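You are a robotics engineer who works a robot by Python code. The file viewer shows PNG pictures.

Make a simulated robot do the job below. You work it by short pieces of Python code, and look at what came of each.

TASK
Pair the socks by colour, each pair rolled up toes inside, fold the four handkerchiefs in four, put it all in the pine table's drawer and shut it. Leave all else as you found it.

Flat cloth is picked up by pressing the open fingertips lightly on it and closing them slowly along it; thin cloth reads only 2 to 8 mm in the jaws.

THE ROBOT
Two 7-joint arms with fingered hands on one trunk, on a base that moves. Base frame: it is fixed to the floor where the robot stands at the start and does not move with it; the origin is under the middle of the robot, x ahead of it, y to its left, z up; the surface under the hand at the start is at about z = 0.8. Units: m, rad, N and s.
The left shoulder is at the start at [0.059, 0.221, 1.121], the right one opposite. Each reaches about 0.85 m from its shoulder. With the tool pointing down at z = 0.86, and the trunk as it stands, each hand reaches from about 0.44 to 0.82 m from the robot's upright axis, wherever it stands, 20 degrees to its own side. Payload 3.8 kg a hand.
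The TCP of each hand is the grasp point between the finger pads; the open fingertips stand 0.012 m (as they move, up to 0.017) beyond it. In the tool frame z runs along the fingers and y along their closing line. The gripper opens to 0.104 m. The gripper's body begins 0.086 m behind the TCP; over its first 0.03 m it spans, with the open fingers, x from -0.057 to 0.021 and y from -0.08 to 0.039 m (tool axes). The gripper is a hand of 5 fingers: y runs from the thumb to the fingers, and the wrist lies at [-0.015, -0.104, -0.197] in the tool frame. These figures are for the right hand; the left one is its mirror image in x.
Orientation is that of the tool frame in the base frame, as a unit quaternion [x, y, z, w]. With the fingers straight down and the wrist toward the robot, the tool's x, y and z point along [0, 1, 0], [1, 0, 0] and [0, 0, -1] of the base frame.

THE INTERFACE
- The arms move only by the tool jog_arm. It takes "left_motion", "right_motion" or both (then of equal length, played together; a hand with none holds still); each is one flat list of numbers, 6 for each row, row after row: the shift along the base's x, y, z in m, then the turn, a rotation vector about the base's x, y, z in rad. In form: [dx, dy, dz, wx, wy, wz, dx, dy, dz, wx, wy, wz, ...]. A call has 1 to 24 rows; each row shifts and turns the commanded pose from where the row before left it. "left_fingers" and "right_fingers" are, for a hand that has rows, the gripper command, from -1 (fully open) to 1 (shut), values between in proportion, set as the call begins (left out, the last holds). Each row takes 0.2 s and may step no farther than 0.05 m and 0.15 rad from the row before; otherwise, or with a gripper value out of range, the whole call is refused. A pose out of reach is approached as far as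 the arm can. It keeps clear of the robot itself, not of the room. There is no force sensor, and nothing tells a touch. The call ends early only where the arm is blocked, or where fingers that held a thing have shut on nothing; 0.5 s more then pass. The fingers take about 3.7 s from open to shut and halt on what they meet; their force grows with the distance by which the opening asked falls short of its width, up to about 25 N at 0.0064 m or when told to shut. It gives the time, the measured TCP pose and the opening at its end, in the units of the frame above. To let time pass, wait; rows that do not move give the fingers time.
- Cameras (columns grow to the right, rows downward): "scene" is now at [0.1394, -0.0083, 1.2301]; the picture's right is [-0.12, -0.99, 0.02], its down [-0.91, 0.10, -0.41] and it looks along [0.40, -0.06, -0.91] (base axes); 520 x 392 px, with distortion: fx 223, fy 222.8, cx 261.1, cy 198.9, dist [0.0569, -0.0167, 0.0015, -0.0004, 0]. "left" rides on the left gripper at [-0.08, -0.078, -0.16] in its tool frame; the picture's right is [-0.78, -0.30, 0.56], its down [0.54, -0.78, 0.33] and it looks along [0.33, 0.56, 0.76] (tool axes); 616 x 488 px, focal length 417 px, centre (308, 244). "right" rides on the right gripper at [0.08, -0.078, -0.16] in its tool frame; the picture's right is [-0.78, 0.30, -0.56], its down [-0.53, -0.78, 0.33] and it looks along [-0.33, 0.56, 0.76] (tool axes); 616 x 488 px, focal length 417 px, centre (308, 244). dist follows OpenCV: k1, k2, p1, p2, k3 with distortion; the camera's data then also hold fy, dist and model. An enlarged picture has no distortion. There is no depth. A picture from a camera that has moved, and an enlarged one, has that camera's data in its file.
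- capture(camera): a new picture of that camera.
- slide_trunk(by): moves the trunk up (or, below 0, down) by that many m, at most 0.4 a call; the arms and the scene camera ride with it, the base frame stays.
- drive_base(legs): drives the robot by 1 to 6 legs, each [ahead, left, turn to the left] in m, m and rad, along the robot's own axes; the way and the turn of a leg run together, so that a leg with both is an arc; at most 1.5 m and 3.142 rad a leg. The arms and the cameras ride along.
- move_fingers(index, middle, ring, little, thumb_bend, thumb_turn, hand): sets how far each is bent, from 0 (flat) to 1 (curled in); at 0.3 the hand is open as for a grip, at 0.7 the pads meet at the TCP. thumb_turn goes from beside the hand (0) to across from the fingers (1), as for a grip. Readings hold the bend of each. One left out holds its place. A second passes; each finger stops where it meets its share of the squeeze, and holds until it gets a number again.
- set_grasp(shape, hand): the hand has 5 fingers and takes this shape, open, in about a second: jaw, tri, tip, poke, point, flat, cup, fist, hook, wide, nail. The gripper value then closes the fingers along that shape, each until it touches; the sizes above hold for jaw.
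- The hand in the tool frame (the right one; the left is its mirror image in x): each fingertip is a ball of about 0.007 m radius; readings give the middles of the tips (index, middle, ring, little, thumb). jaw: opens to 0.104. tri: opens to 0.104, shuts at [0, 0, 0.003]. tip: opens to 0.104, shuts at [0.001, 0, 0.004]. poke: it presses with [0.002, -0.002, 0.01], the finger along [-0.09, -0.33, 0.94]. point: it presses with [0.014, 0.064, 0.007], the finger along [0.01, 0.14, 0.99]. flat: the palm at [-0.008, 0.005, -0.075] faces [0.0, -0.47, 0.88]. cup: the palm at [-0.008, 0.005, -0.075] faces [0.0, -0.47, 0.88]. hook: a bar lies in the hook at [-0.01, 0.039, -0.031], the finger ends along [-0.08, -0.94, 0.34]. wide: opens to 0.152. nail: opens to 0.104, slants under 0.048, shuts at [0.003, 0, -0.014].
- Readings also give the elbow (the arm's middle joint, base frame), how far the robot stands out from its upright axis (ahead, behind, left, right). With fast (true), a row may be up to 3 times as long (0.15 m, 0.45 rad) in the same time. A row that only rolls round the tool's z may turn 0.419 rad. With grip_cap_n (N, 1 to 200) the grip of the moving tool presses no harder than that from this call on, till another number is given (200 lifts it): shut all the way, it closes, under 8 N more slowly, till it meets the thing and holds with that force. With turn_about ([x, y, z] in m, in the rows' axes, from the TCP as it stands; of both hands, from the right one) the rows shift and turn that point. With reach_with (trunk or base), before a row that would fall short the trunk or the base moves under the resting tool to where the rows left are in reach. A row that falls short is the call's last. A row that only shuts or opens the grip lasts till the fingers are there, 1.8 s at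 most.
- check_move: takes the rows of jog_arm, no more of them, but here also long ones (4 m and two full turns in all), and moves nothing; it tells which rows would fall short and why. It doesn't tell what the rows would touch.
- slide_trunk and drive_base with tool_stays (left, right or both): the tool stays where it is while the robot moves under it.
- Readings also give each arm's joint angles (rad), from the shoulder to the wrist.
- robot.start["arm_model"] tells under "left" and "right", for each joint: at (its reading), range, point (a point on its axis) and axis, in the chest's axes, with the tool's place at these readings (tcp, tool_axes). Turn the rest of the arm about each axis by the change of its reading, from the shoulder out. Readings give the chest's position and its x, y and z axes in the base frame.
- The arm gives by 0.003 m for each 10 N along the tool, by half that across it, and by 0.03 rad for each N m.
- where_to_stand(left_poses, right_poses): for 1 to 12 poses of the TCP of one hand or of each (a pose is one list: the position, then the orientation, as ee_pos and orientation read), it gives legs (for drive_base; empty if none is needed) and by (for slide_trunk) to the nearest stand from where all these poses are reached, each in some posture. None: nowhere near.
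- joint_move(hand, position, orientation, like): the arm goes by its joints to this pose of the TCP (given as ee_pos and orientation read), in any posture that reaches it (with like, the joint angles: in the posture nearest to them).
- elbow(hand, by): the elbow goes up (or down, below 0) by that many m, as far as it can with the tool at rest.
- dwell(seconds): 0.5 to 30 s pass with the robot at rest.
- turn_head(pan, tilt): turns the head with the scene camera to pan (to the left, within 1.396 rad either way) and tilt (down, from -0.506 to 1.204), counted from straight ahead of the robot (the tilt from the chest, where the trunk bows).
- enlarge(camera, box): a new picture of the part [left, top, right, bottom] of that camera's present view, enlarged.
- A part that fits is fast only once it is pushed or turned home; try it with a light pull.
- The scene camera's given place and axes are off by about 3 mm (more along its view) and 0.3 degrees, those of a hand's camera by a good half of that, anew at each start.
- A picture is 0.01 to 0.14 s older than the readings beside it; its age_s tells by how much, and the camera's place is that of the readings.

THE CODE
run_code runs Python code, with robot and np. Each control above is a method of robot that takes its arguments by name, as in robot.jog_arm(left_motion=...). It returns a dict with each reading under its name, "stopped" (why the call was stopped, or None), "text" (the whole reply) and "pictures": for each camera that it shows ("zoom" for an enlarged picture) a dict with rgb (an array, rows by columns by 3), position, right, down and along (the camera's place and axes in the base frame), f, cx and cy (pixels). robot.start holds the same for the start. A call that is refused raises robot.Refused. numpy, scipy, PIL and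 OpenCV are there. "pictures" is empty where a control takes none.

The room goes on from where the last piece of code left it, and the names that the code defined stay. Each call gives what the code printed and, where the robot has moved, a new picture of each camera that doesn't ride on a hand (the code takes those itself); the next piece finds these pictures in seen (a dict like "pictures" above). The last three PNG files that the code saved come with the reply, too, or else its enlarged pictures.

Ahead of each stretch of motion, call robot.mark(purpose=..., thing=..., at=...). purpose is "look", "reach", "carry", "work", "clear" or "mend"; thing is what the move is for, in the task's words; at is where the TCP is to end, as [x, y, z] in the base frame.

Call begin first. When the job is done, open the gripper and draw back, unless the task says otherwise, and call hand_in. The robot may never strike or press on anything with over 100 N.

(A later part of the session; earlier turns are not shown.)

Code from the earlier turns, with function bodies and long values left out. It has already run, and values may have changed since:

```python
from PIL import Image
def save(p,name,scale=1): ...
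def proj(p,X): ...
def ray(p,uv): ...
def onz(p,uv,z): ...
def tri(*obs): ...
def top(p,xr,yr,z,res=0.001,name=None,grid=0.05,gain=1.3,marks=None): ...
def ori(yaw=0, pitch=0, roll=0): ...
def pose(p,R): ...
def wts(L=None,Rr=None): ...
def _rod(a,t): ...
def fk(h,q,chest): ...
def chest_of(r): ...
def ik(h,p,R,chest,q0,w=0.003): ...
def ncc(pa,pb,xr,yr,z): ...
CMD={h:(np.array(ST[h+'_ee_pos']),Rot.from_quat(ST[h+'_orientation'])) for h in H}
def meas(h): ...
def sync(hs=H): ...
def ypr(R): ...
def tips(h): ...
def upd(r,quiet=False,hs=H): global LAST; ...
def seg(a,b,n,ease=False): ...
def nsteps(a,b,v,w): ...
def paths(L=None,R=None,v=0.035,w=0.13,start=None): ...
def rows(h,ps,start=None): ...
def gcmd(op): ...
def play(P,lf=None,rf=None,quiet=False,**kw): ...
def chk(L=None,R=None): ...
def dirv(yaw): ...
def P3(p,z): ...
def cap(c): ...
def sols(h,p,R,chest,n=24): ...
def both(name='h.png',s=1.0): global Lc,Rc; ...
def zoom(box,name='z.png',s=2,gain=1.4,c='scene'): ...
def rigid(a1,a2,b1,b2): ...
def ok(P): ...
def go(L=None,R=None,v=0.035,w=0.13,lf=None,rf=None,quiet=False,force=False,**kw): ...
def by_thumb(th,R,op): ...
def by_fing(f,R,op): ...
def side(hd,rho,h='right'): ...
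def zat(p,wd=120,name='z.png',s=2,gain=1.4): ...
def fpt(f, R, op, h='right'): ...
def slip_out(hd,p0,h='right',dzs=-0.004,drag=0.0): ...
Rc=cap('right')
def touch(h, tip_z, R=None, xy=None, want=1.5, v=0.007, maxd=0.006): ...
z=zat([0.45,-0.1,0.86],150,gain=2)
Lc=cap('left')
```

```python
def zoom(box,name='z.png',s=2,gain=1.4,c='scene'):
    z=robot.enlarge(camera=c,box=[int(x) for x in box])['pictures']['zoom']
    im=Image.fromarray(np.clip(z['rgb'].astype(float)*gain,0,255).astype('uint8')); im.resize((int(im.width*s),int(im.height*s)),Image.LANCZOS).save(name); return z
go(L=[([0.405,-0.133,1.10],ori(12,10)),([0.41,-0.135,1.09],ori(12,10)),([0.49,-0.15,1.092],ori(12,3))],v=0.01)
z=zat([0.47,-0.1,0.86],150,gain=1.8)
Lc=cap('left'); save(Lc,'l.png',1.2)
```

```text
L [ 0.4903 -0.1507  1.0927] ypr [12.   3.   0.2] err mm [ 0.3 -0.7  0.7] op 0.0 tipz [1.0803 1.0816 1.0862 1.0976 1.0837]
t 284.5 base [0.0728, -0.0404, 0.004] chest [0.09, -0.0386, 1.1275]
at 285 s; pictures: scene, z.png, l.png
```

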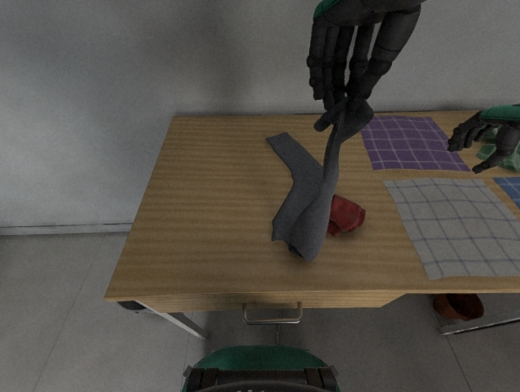

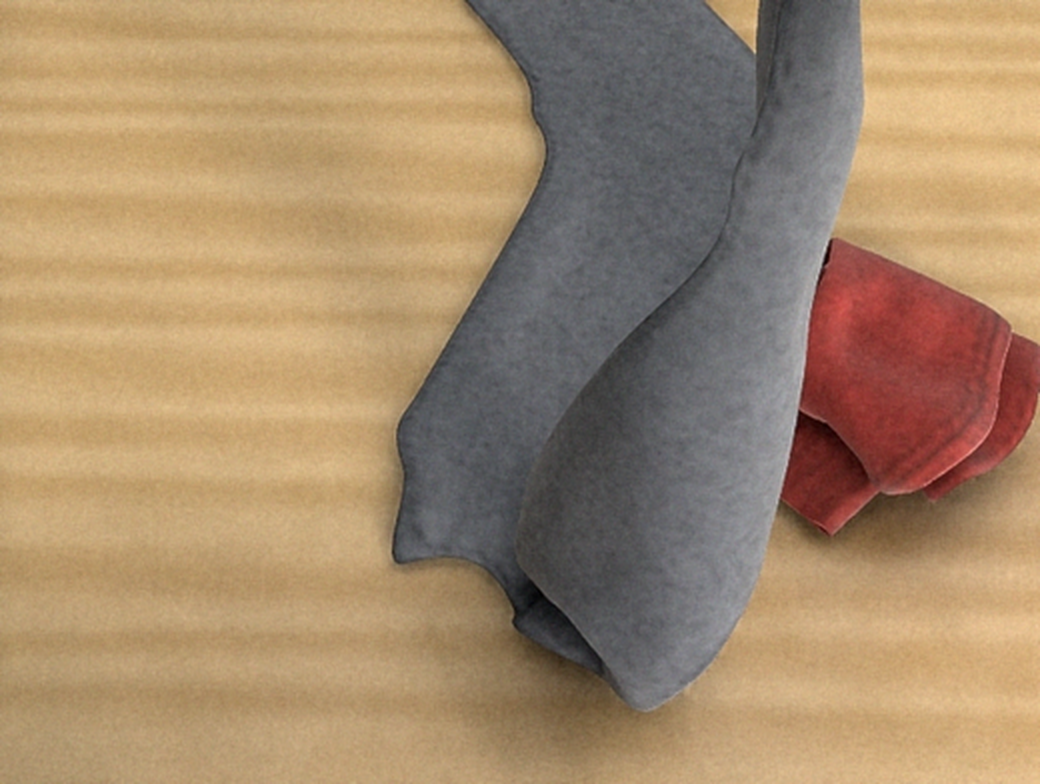

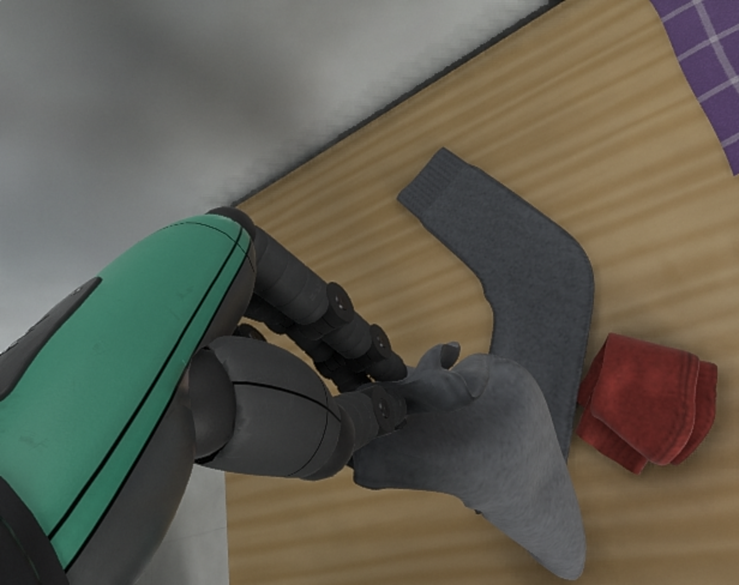

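```python
go(L=[([0.555,-0.125,1.09],ori(12,0))],v=0.01)
z=zat([0.49,-0.1,0.86],150,gain=1.8)
Lc=cap('left'); save(Lc,'l.png',1.2)
```

```text
L [ 0.5555 -0.1255  1.0907] ypr [12.  0.  0.] err mm [ 0.5 -0.5  0.7] op 0.0 tipz [1.0786 1.0798 1.0841 1.0956 1.0813]
t 287.4 base [0.0728, -0.0404, 0.004] chest [0.0898, -0.0387, 1.1276]
at 288 s; pictures: scene, z.png, l.png
```

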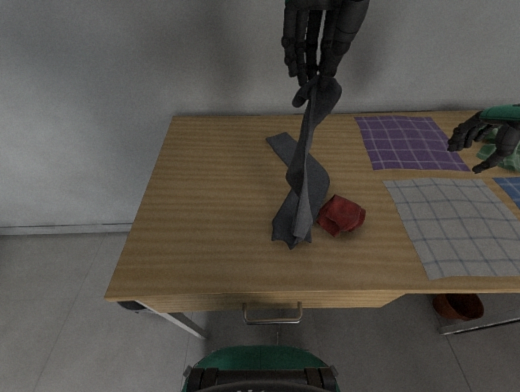

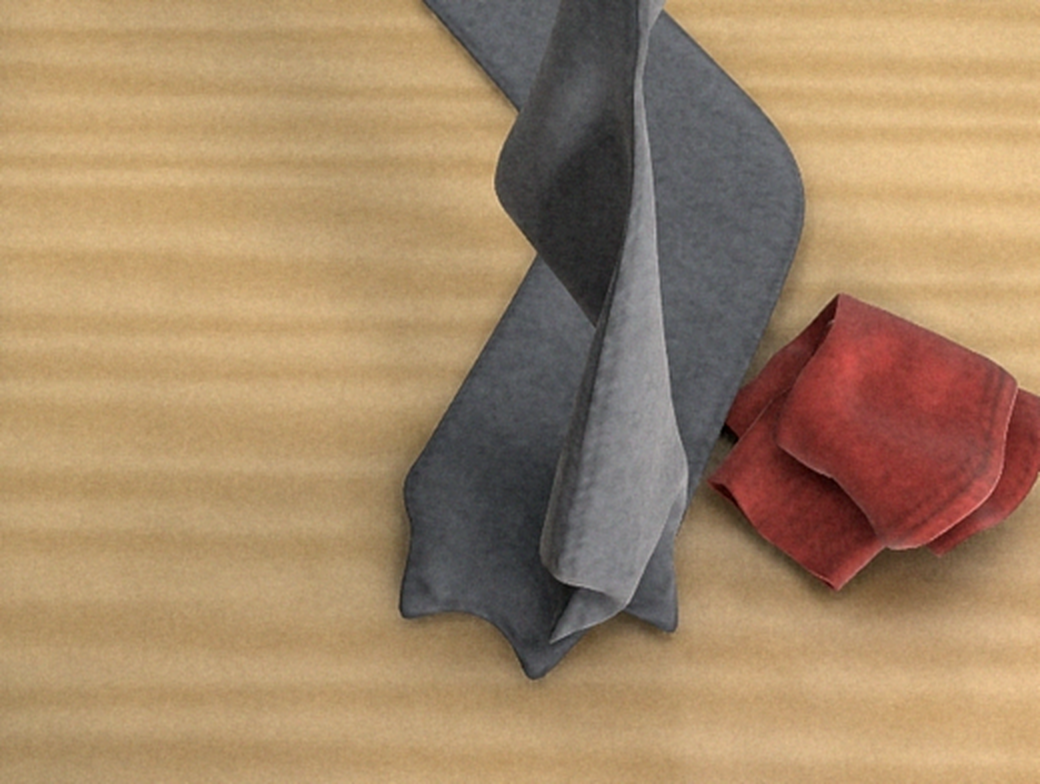

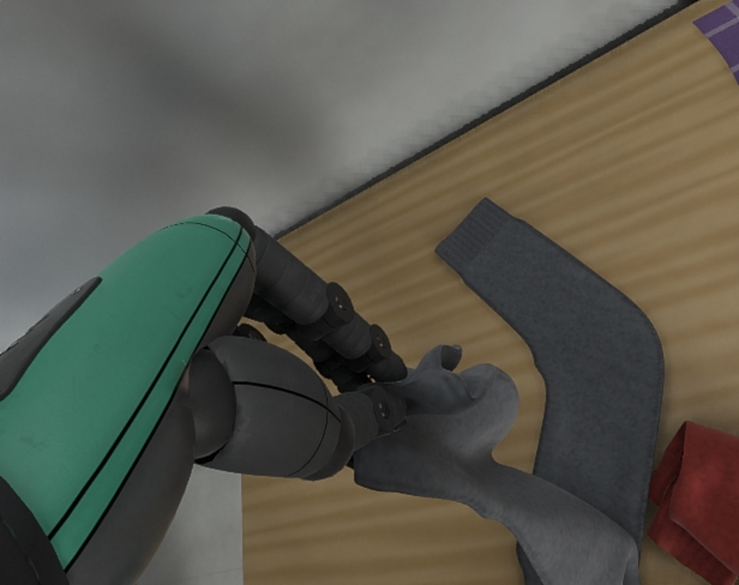

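```python
go(L=[([0.545,-0.135,1.085],ori(-50,0))],v=0.01,w=0.1)
z=zat([0.49,-0.1,0.88],170,gain=1.8)
Lc=cap('left'); save(Lc,'l.png',1.2)
```

```text
L [ 0.5458 -0.1351  1.0851] ypr [-49.8  -0.2   0.2] err mm [ 0.8 -0.1  0.1] op 0.0 tipz [1.0729 1.0742 1.0786 1.0901 1.0755]
t 292.7 base [0.0728, -0.0404, 0.004] chest [0.0905, -0.0385, 1.1261]
at 293 s; pictures: scene, z.png, l.png
```

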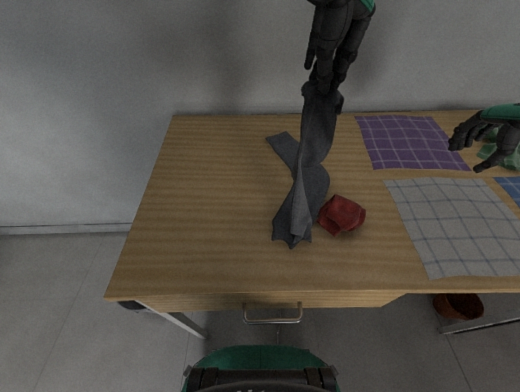

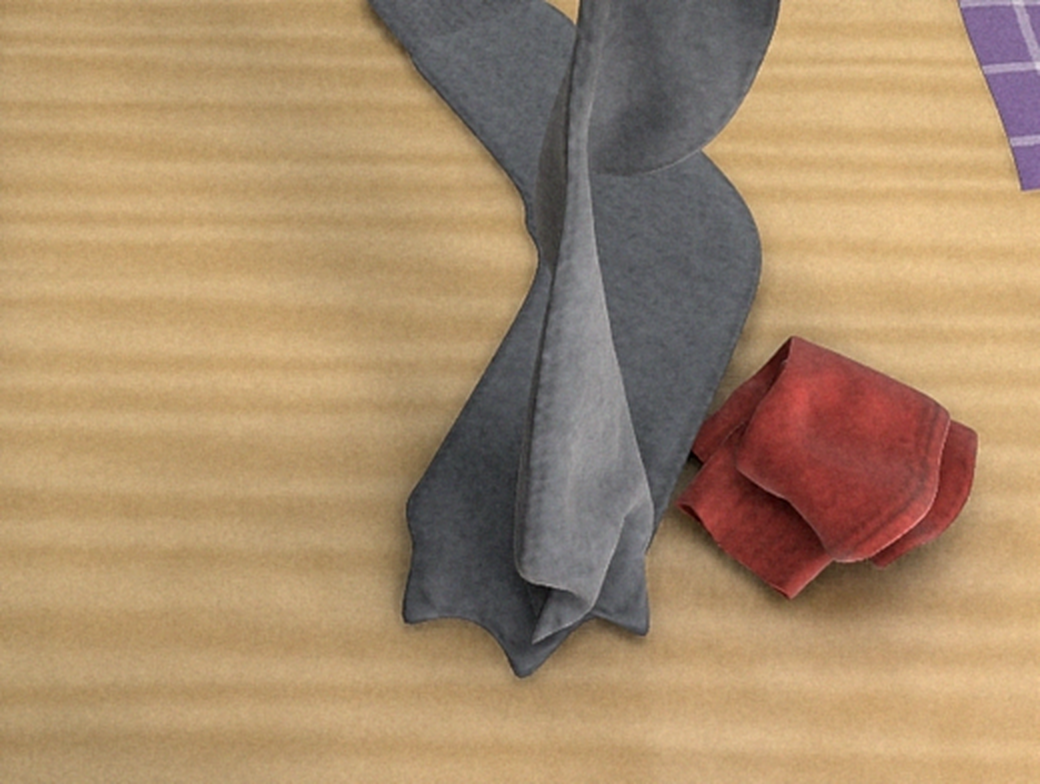

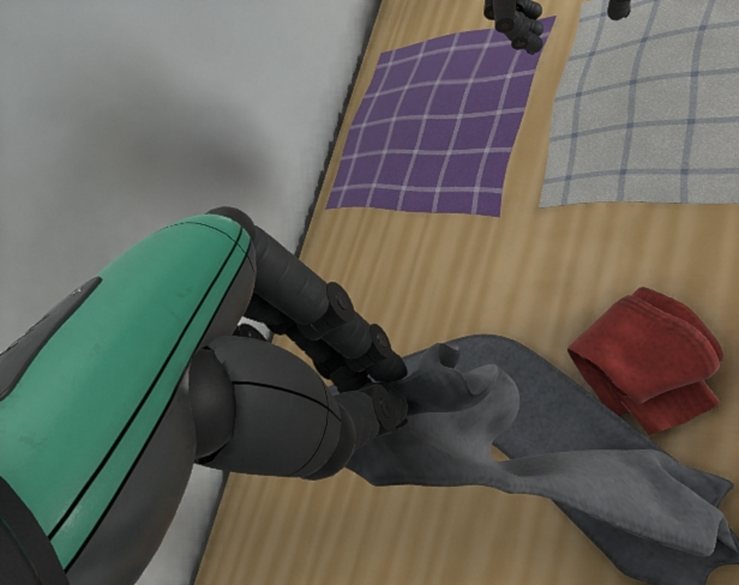

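```python
go(L=[([0.59,-0.185,1.045],ori(-45,0)),([0.635,-0.21,0.99],ori(-30,-3))],v=0.01,w=0.1)
z=zat([0.55,-0.14,0.86],170,gain=1.8)
Lc=cap('left'); save(Lc,'l.png',1.2)
```

```text
L [ 0.6348 -0.2103  0.99  ] ypr [-30.1  -3.    0.1] err mm [-0.2 -0.3  0. ] op 0.0 tipz [0.9779 0.9794 0.9834 0.9951 0.9794]
t 297.0 base [0.0728, -0.0404, 0.004] chest [0.0903, -0.0386, 1.1262]
at 297 s; pictures: scene, z.png, l.png
```

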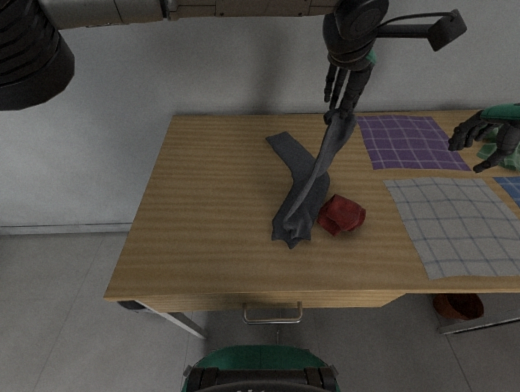

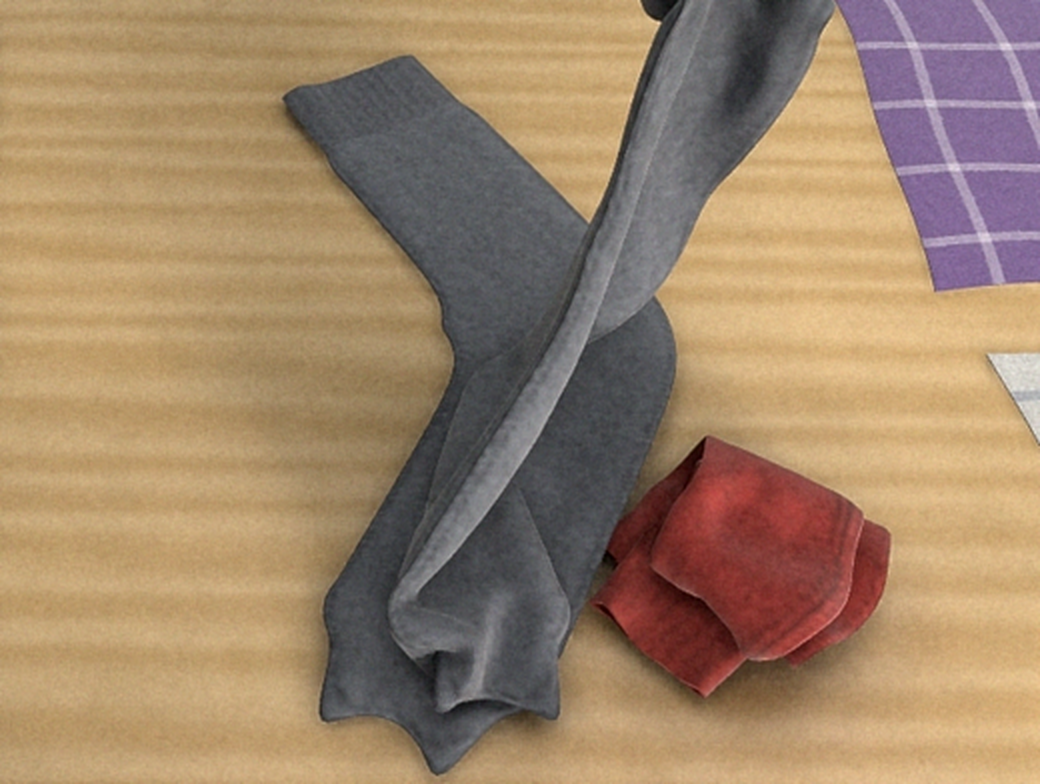

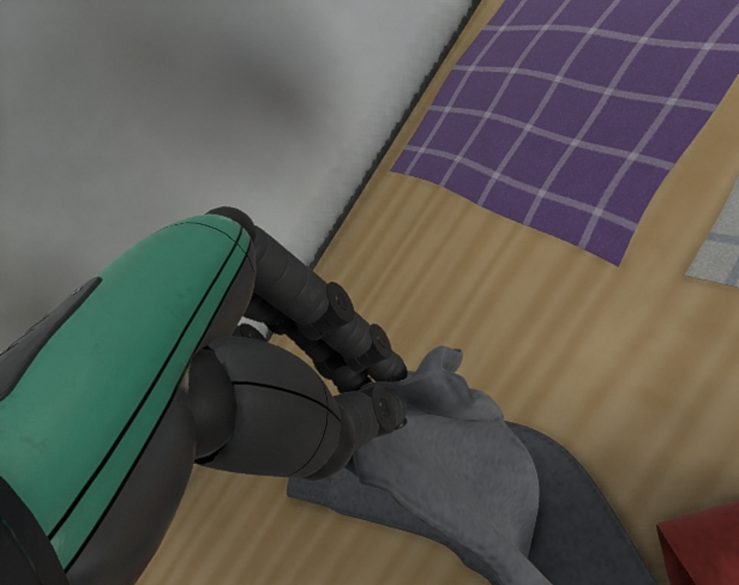

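```python
go(L=[([0.63,-0.20,1.04],ori(-35,-3)),([0.655,-0.19,1.0],ori(-30,-8)),([0.70,-0.14,0.94],ori(-10,-15)),([0.74,-0.118,0.875],ori(10,-25)),([0.752,-0.12,0.833],ori(20,-30))],v=0.013,w=0.1)
z=zat([0.62,-0.14,0.82],170,gain=1.8)
Lc=cap('left'); save(Lc,'l.png',1.2)
```

```text
L [ 0.7516 -0.1221  0.8331] ypr [ 19.6 -30.1   0.2] err mm [-0.4 -2.1  0.1] op 0.0 tipz [0.8245 0.825  0.8263 0.8376 0.8193]
t 303.8 base [0.0727, -0.0404, 0.004] chest [0.0898, -0.0388, 1.1274]
at 304 s; pictures: scene, z.png, l.png
```

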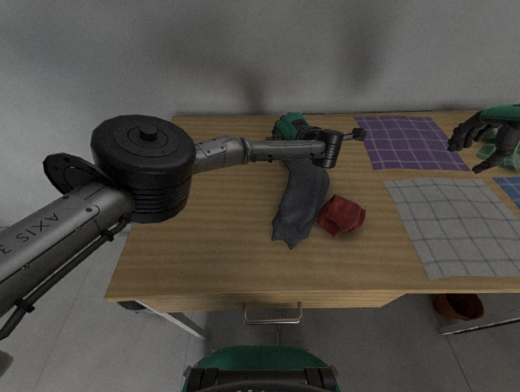

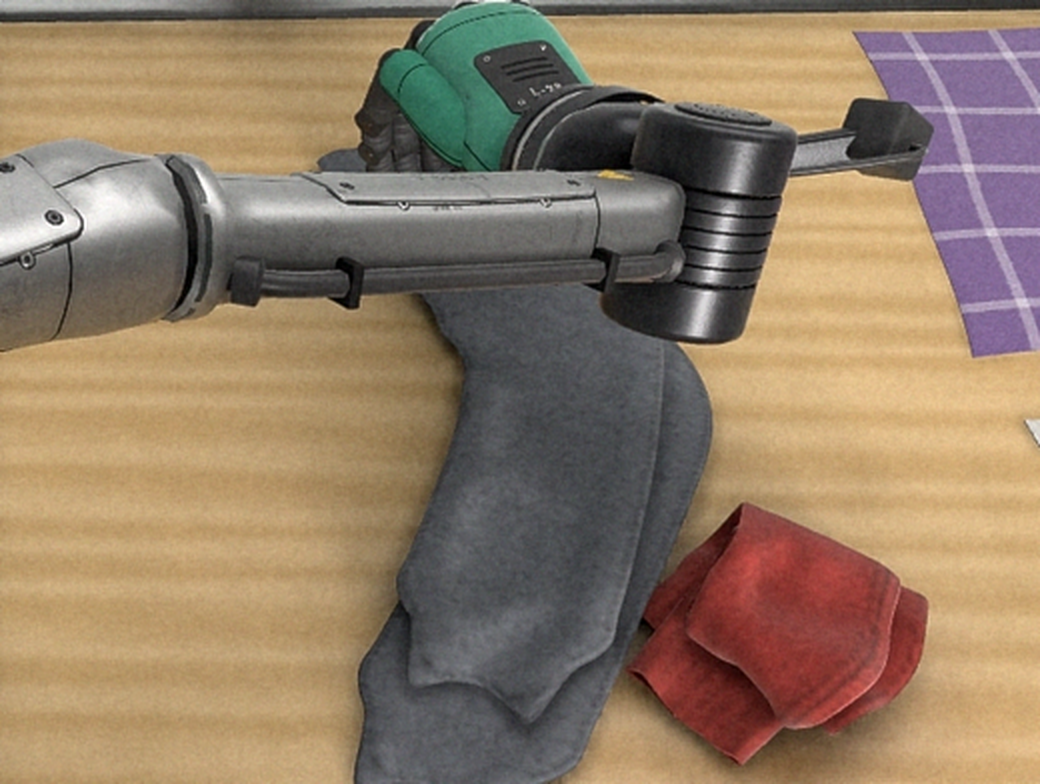

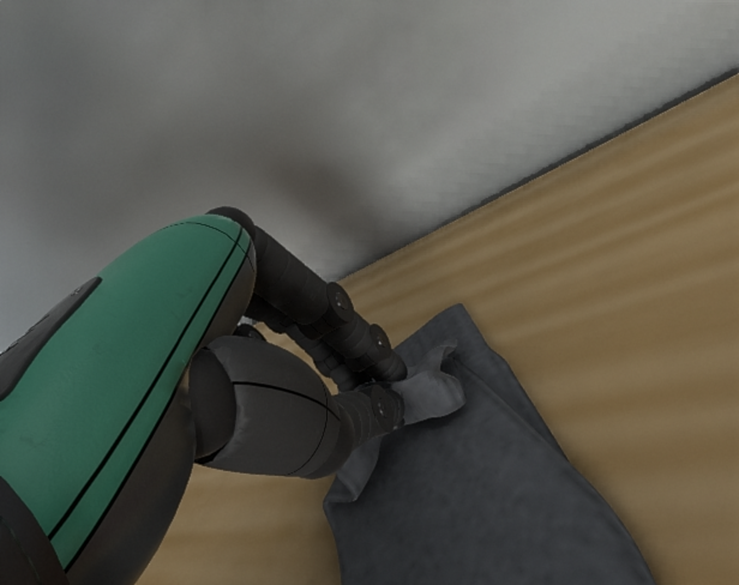

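```python
z=zat([0.54,-0.13,0.81],130,gain=1.8)
zp=top(z,(0.40,0.70),(-0.25,-0.03),0.807,res=0.0004,gain=2,grid=0.02,name='t0.png')
```

```text
at 304 s; pictures: z.png, t0.png
```

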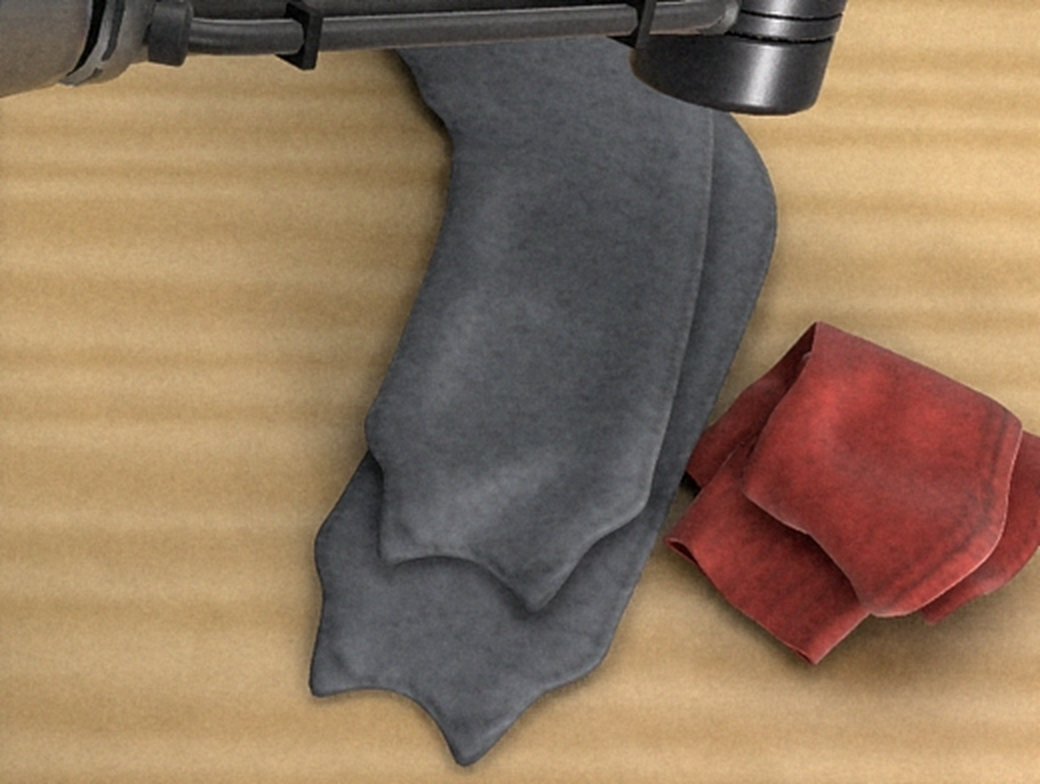

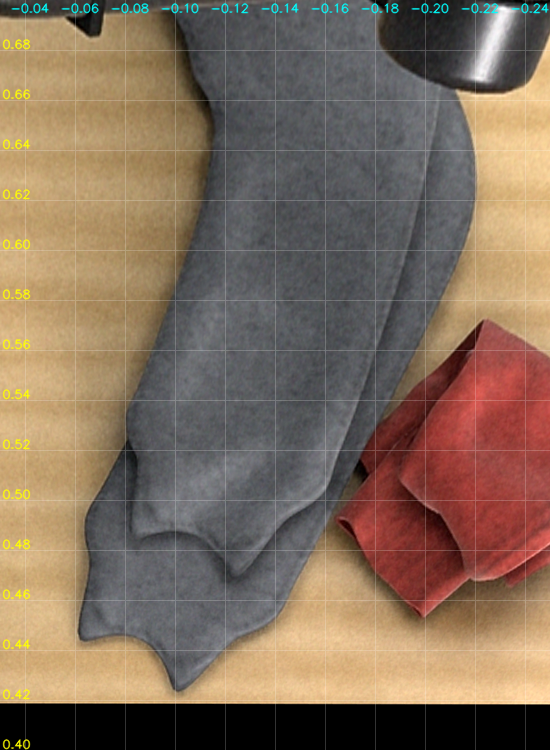

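```python
s=cap('scene'); save(s,'s.png',2)
z=zat([0.62,-0.13,0.81],0.55,'z.png')
l=cap('left'); save(l,'l.png',1)
```

```text
Traceback (most recent call last):
  File "code99", line 2, in <module>
    z=zat([0.62,-0.13,0.81],0.55,'z.png')
  File "code33", line 10, in zat
    return zoom([l,t,l+wd,t+hh],name,s,gain)
  File "code92", line 2, in zoom
    z=robot.enlarge(camera=c,box=[int(x) for x in box])['pictures']['zoom']
      ~~~~~~~~~~~~~^^^^^^^^^^^^^^^^^^^^^^^^^^^^^^^^^^^^
Refused: the box must be [left, top, right, bottom]
at 304 s; pictures: s.png
```

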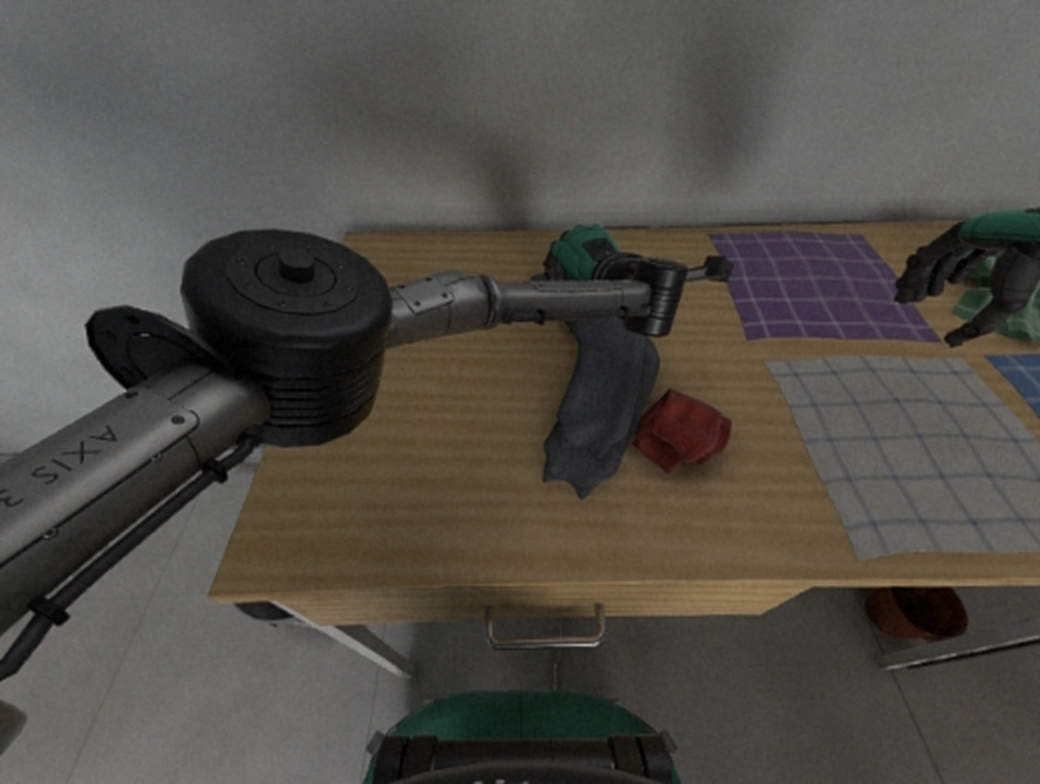

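```python
z=zat([0.58,-0.15,0.81],150,'z.png')
both()
```

```text
at 304 s; pictures: z.png, h.png
```

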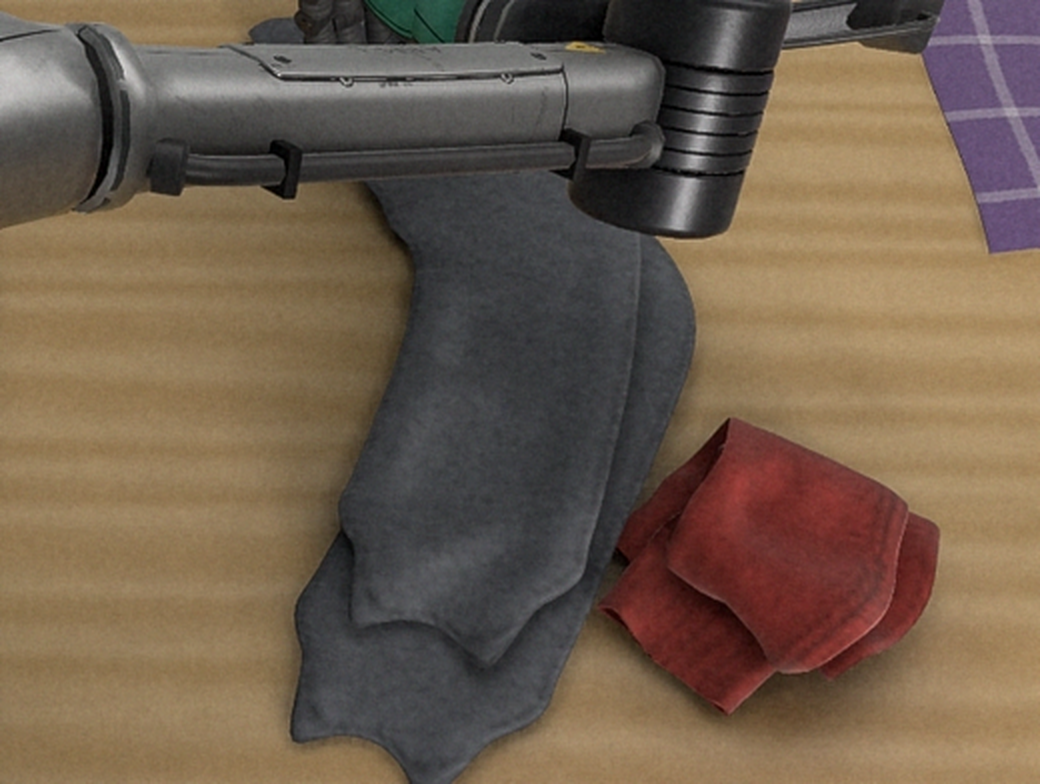

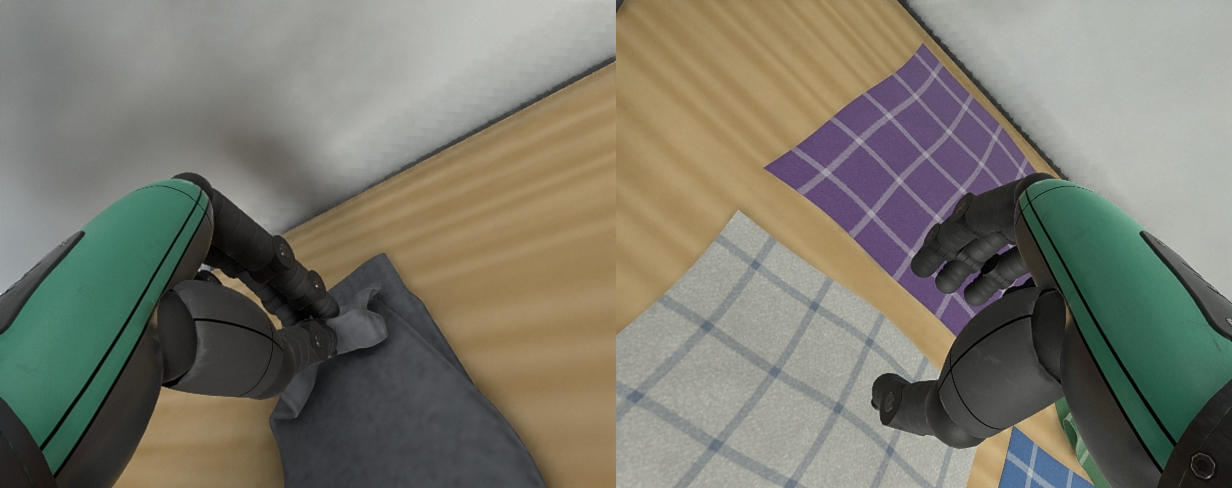

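```python
for n,uv,zz in [('A spike l',(355,625),0.809),('A spike r',(490,665),0.809),('A notch',(425,620),0.809),('A sh l',(340,510),0.809),('A sh r',(585,572),0.809),
             ('B spike l',(293,738),0.804),('B notch',(365,738),0.804),('B sh l',(296,605),0.804),('B sh r',(545,712),0.804)]:
    print(n,onz(z,(uv[0]/2,uv[1]/2),zz))
top(Lc,(0.62,0.90),(-0.25,0.02),0.804,0.0005,'t.png')
```

```text
A spike l [ 0.4845 -0.0834  0.809 ]
A spike r [ 0.4696 -0.1258  0.809 ]
A notch [ 0.4863 -0.1063  0.809 ]
A sh l [ 0.5301 -0.0807  0.809 ]
A sh r [ 0.5047 -0.1612  0.809 ]
B spike l [ 0.4465 -0.0622  0.804 ]
B notch [ 0.4465 -0.0848  0.804 ]
B sh l [ 0.4951 -0.0647  0.804 ]
B sh r [ 0.4554 -0.1424  0.804 ]
at 304 s; pictures: t.png
```

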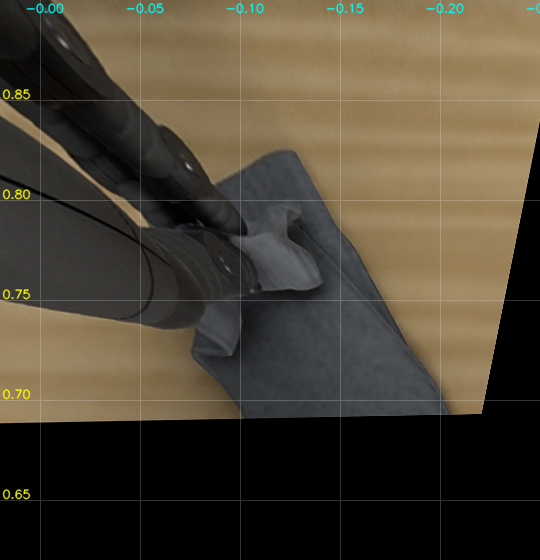

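```python
HD=-27
thA=np.array([0.4863,-0.1063,0.812])+0.018*dirv(HD)
pA=by_thumb(thA,ori(HD),0.04); print(pA)
L2=[((0.70,-0.135,0.89),ori(12,-20)),((0.60,-0.125,0.90),ori(-15,-5)),((pA[0],pA[1],0.865),ori(HD))]
R2=[((0.60,-0.44,0.92),ori(15,0)),((0.70,-0.32,0.91),ori(35,-8)),((0.780,-0.115,0.87),ori(45,-10))]
robot.mark(purpose='clear',thing='grey sock',at=[0.716,-0.138,0.84])
go(L=[((0.716,-0.138,0.836),ori(20,-28))],v=0.015)
play({'left':seg(CMD['left'],(np.array([0.716,-0.138,0.845]),ori(20,-26)),4)},lf=gcmd(0.04))
P=paths(L2,R2,0.04); print(ok(P))
both()
```

```text
[ 0.5264 -0.1267  0.815 ]
L [ 0.7159 -0.1391  0.8361] ypr [ 20.1 -28.1  -0.2] err mm [-0.1 -1.1  0.1] op 0.0 tipz [0.8272 0.8277 0.8292 0.8405 0.8225]
t 304.9 base [0.0727, -0.0404, 0.004] chest [0.0894, -0.0388, 1.1277]
L [ 0.7161 -0.1395  0.8452] ypr [ 20.  -26.2   0. ] err mm [ 0.1 -1.5  0.2] op 0.0403 tipz [0.8469 0.846  0.8509 0.8616 0.8231]
t 306.1 base [0.0727, -0.0404, 0.004] chest [0.09, -0.0389, 1.127]
True
at 306 s; pictures: scene, h.png
```

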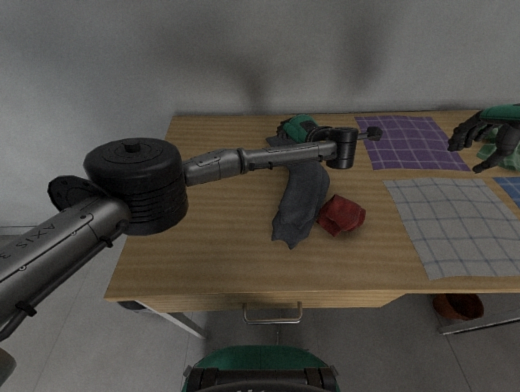

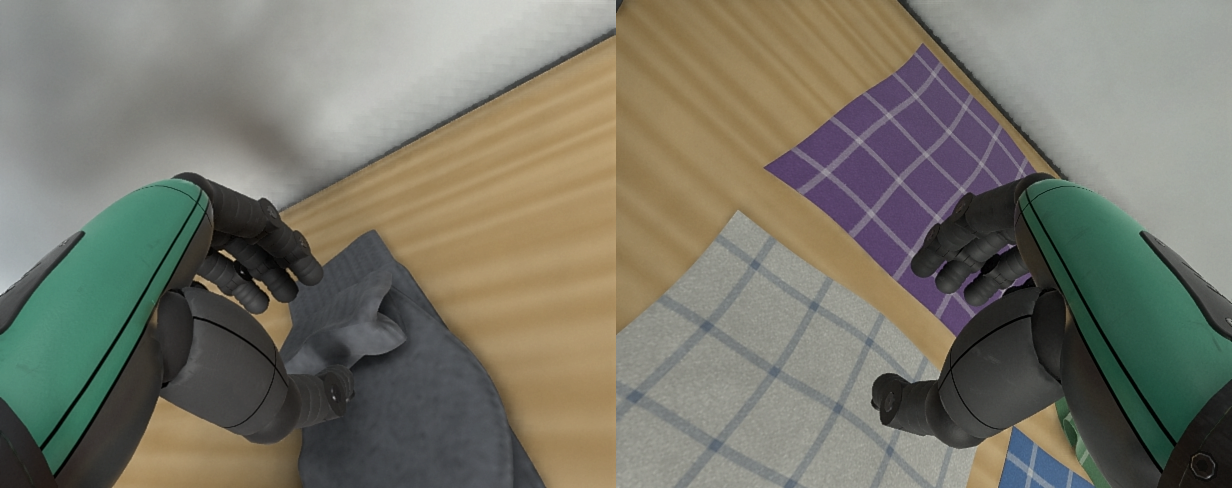

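```python
robot.mark(purpose='reach',thing='grey socks',at=[0.526,-0.127,0.815])
play(P,rf=gcmd(0.015))
both()
z=zat([0.62,-0.13,0.81],200,'z.png')
```

```text
L [ 0.5252 -0.1277  0.8653] ypr [-27.   -0.1  -0.1] err mm [-1.2 -1.   0.3] op 0.0403 tipz [0.8547 0.8538 0.859  0.8703 0.8552]
R [ 0.7792 -0.1127  0.8701] ypr [44.9 -9.6 -0.3] err mm [-0.8  2.3  0.1] op 0.0139 tipz [0.8617 0.8617 0.8658 0.8778 0.8577]
t 309.2 base [0.0728, -0.0404, 0.004] chest [0.0901, -0.0381, 1.1272]
at 309 s; pictures: scene, h.png, z.png
```

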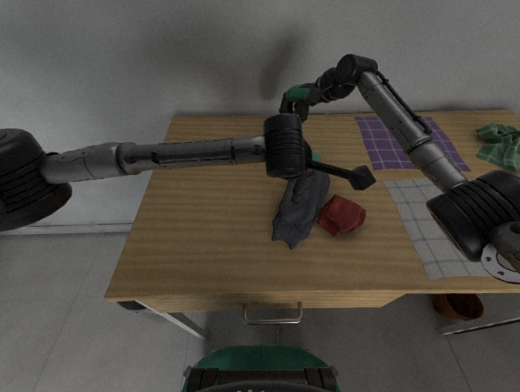

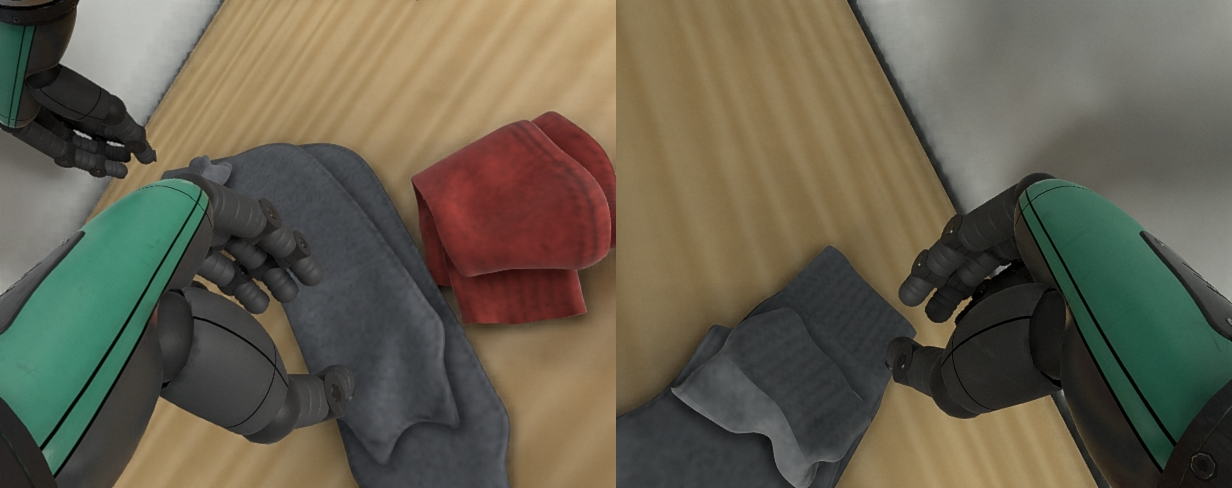

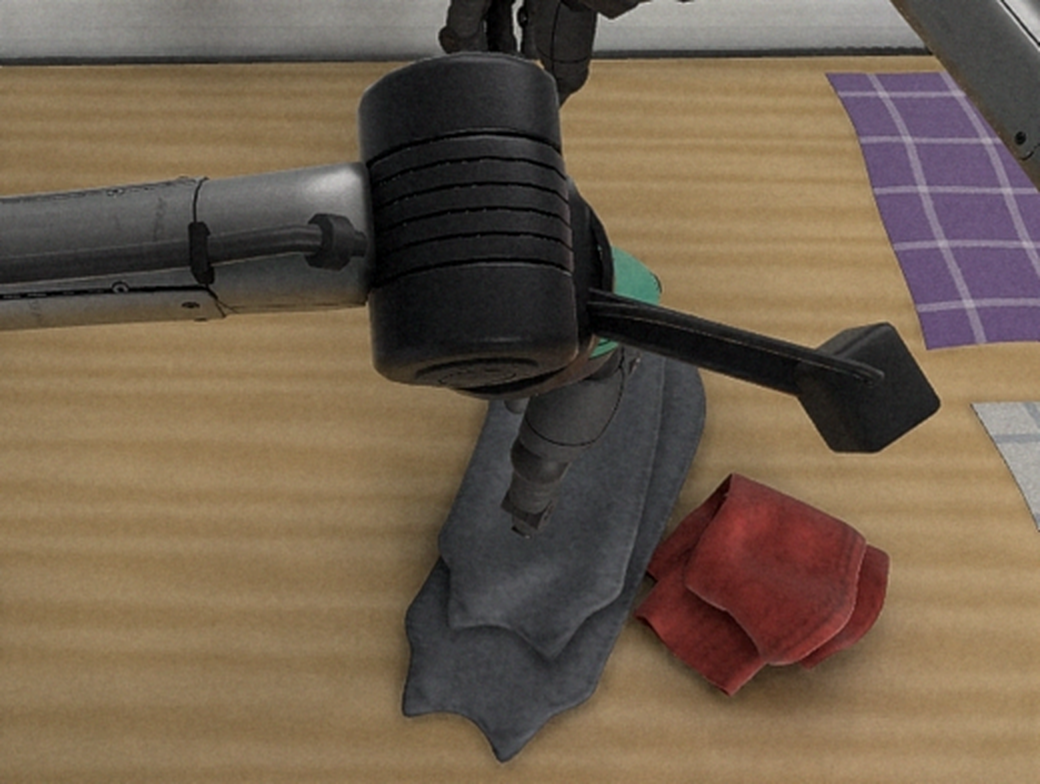

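```python
top(Rc,(0.66,0.88),(-0.22,0.0),0.804,0.0004,'t.png',marks=[t[:2] for t in tips('right')])
top(Lc,(0.40,0.68),(-0.28,0.0),0.808,0.0005,'t2.png',marks=[t[:2] for t in tips('left')])
```

```text
at 309 s; pictures: t.png, t2.png
```

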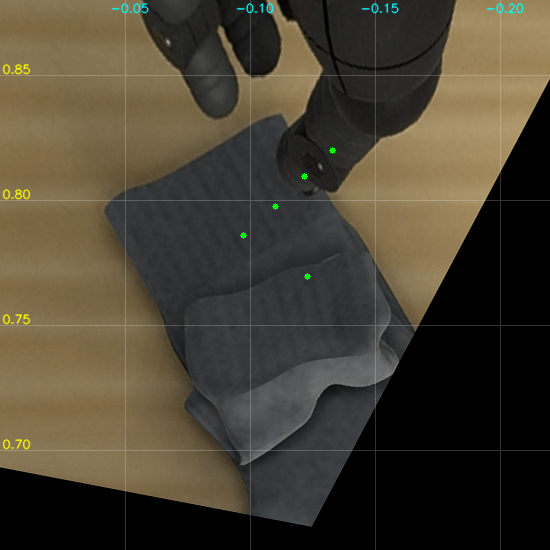

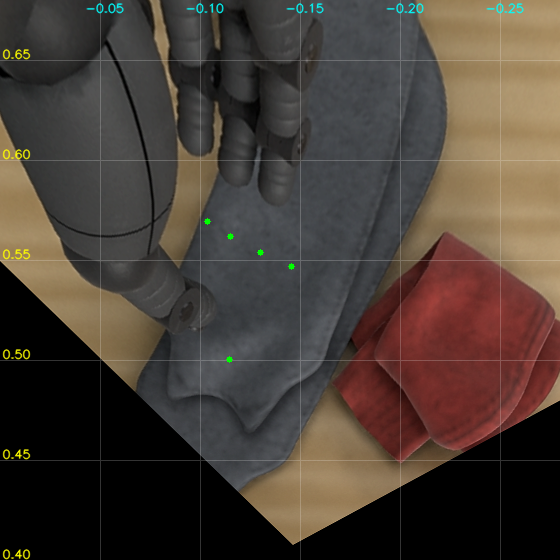

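```python
robot.mark(purpose='work',thing='grey socks',at=[0.487,-0.106,0.817])
go(L=[((0.5264,-0.1267,0.826),ori(HD))],R=[((0.796,-0.099,0.826),ori(45,-7))],v=0.02,quiet=True)
touch('right',0.8045,want=2.0)
touch('left',0.8075,want=1.0,maxd=0.004)
p0=CMD['left'][0].copy()
go(L=[(p0+0.045*dirv(HD+180),ori(HD))],v=0.009)
both()
z=zat([0.50,-0.12,0.81],130,'z.png')
```

```text
right give 3.9 tipz [0.8111 0.8112 0.8154 0.8275 0.8084]
left give 1.0 tipz [0.8054 0.8045 0.8097 0.821  0.8059]
L [ 0.4863 -0.1074  0.8159] ypr [-26.9  -0.3  -0. ] err mm [-0.  -1.1  0.9] op 0.0386 tipz [0.8055 0.8052 0.8097 0.821  0.8046]
t 315.4 base [0.0728, -0.0404, 0.004] chest [0.0889, -0.0382, 1.1275]
at 316 s; pictures: scene, h.png, z.png
```

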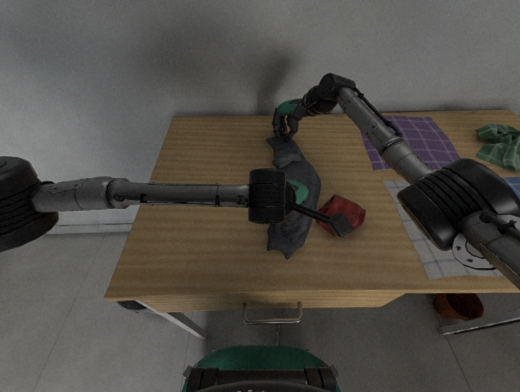

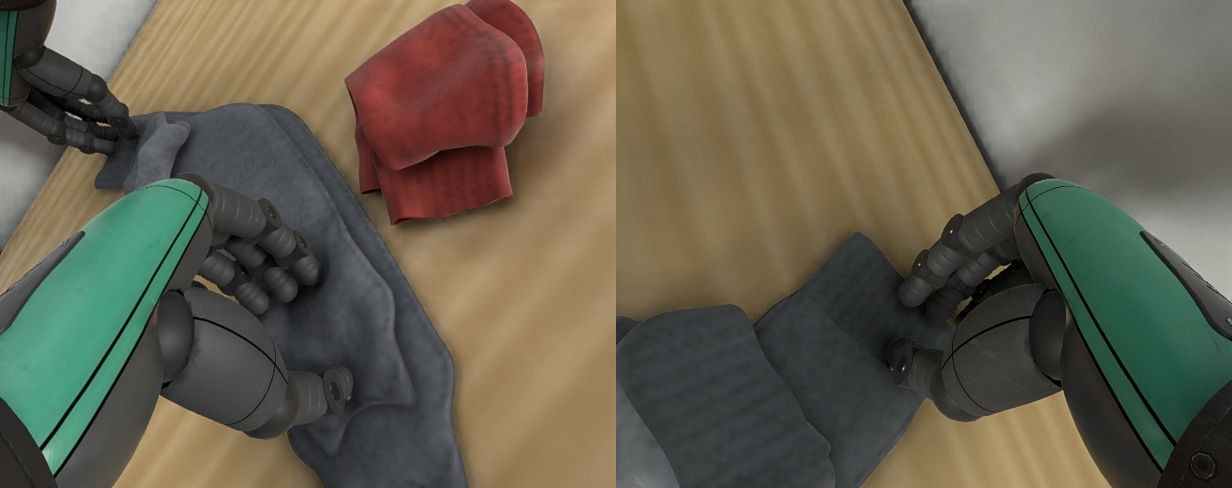

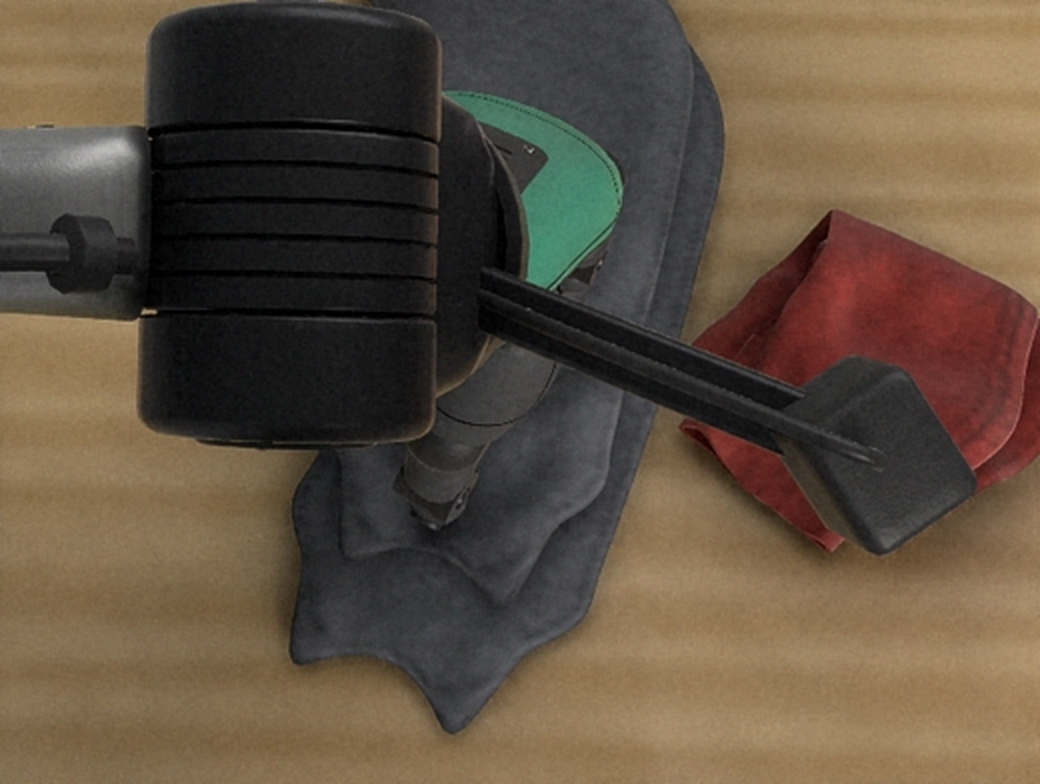

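```python
for n,uv,zz in [('A spike l',(345,555),0.809),('A spike r',(503,600),0.809),('A notch',(428,548),0.808),('B spike l',(293,660),0.804),('B notch',(380,657),0.804),('B spike r',(452,732),0.804)]:
    print(n,onz(z,(uv[0]/2,uv[1]/2),zz))
print(tips('left'))
print(onz(z,(430/2,528/2),0.806))
top(Rc,(0.66,0.88),(-0.22,0.0),0.804,0.0004,'t.png',marks=[t[:2] for t in tips('right')])
top(Lc,(0.38,0.68),(-0.28,0.0),0.808,0.0005,'t2.png',marks=[t[:2] for t in tips('left')])
```

```text
A spike l [ 0.4512 -0.0666  0.809 ]
A spike r [ 0.4378 -0.1083  0.809 ]
A notch [ 0.4538 -0.0894  0.808 ]
B spike l [ 0.4231 -0.0521  0.804 ]
B notch [ 0.4239 -0.0751  0.804 ]
B spike r [ 0.4032 -0.0927  0.804 ]
[[ 0.509  -0.1253  0.8125]
 [ 0.5167 -0.1104  0.8122]
 [ 0.5232 -0.0948  0.8167]
 [ 0.5305 -0.0833  0.828 ]
 [ 0.4621 -0.0939  0.8116]]
[ 0.461  -0.0906  0.806 ]
at 316 s; pictures: t.png, t2.png
```

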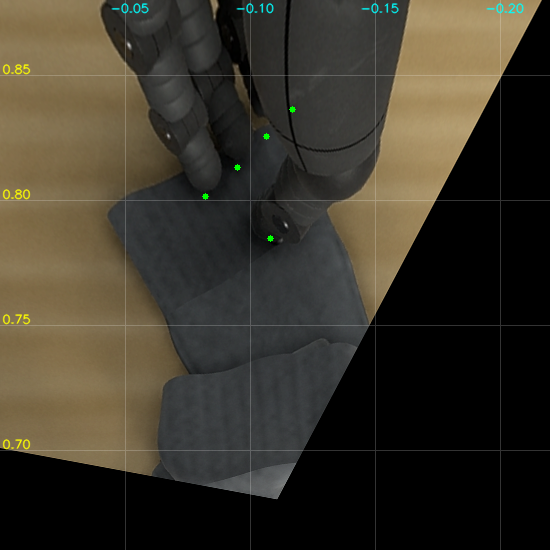

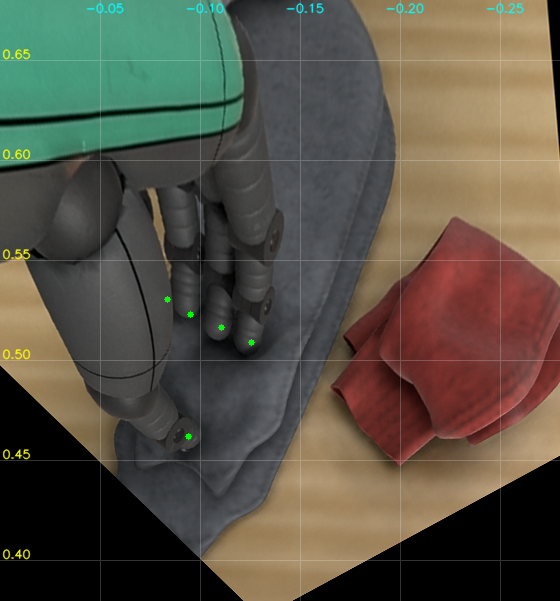

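```python
f0=CMD['left'][0]+ori(HD).apply([0.0025,0.027,0.004])
ps=[]
for i in range(1,6):
    R_=ori(HD,min(7,3.5*i)); ps.append((fpt(f0+0.007*i*dirv(156),R_,0.04,'left'),R_))
play({'left':ps})
both()
z=zat([0.46,-0.10,0.81],130,'z.png')
```

```text
L [ 0.4552 -0.0936  0.819 ] ypr [-26.8   6.7   0.1] err mm [ 0.3 -1.3  0.7] op 0.0409 tipz [0.8052 0.8047 0.8096 0.8206 0.812 ]
t 317.0 base [0.0727, -0.0404, 0.004] chest [0.0891, -0.0386, 1.1265]
at 317 s; pictures: scene, h.png, z.png
```

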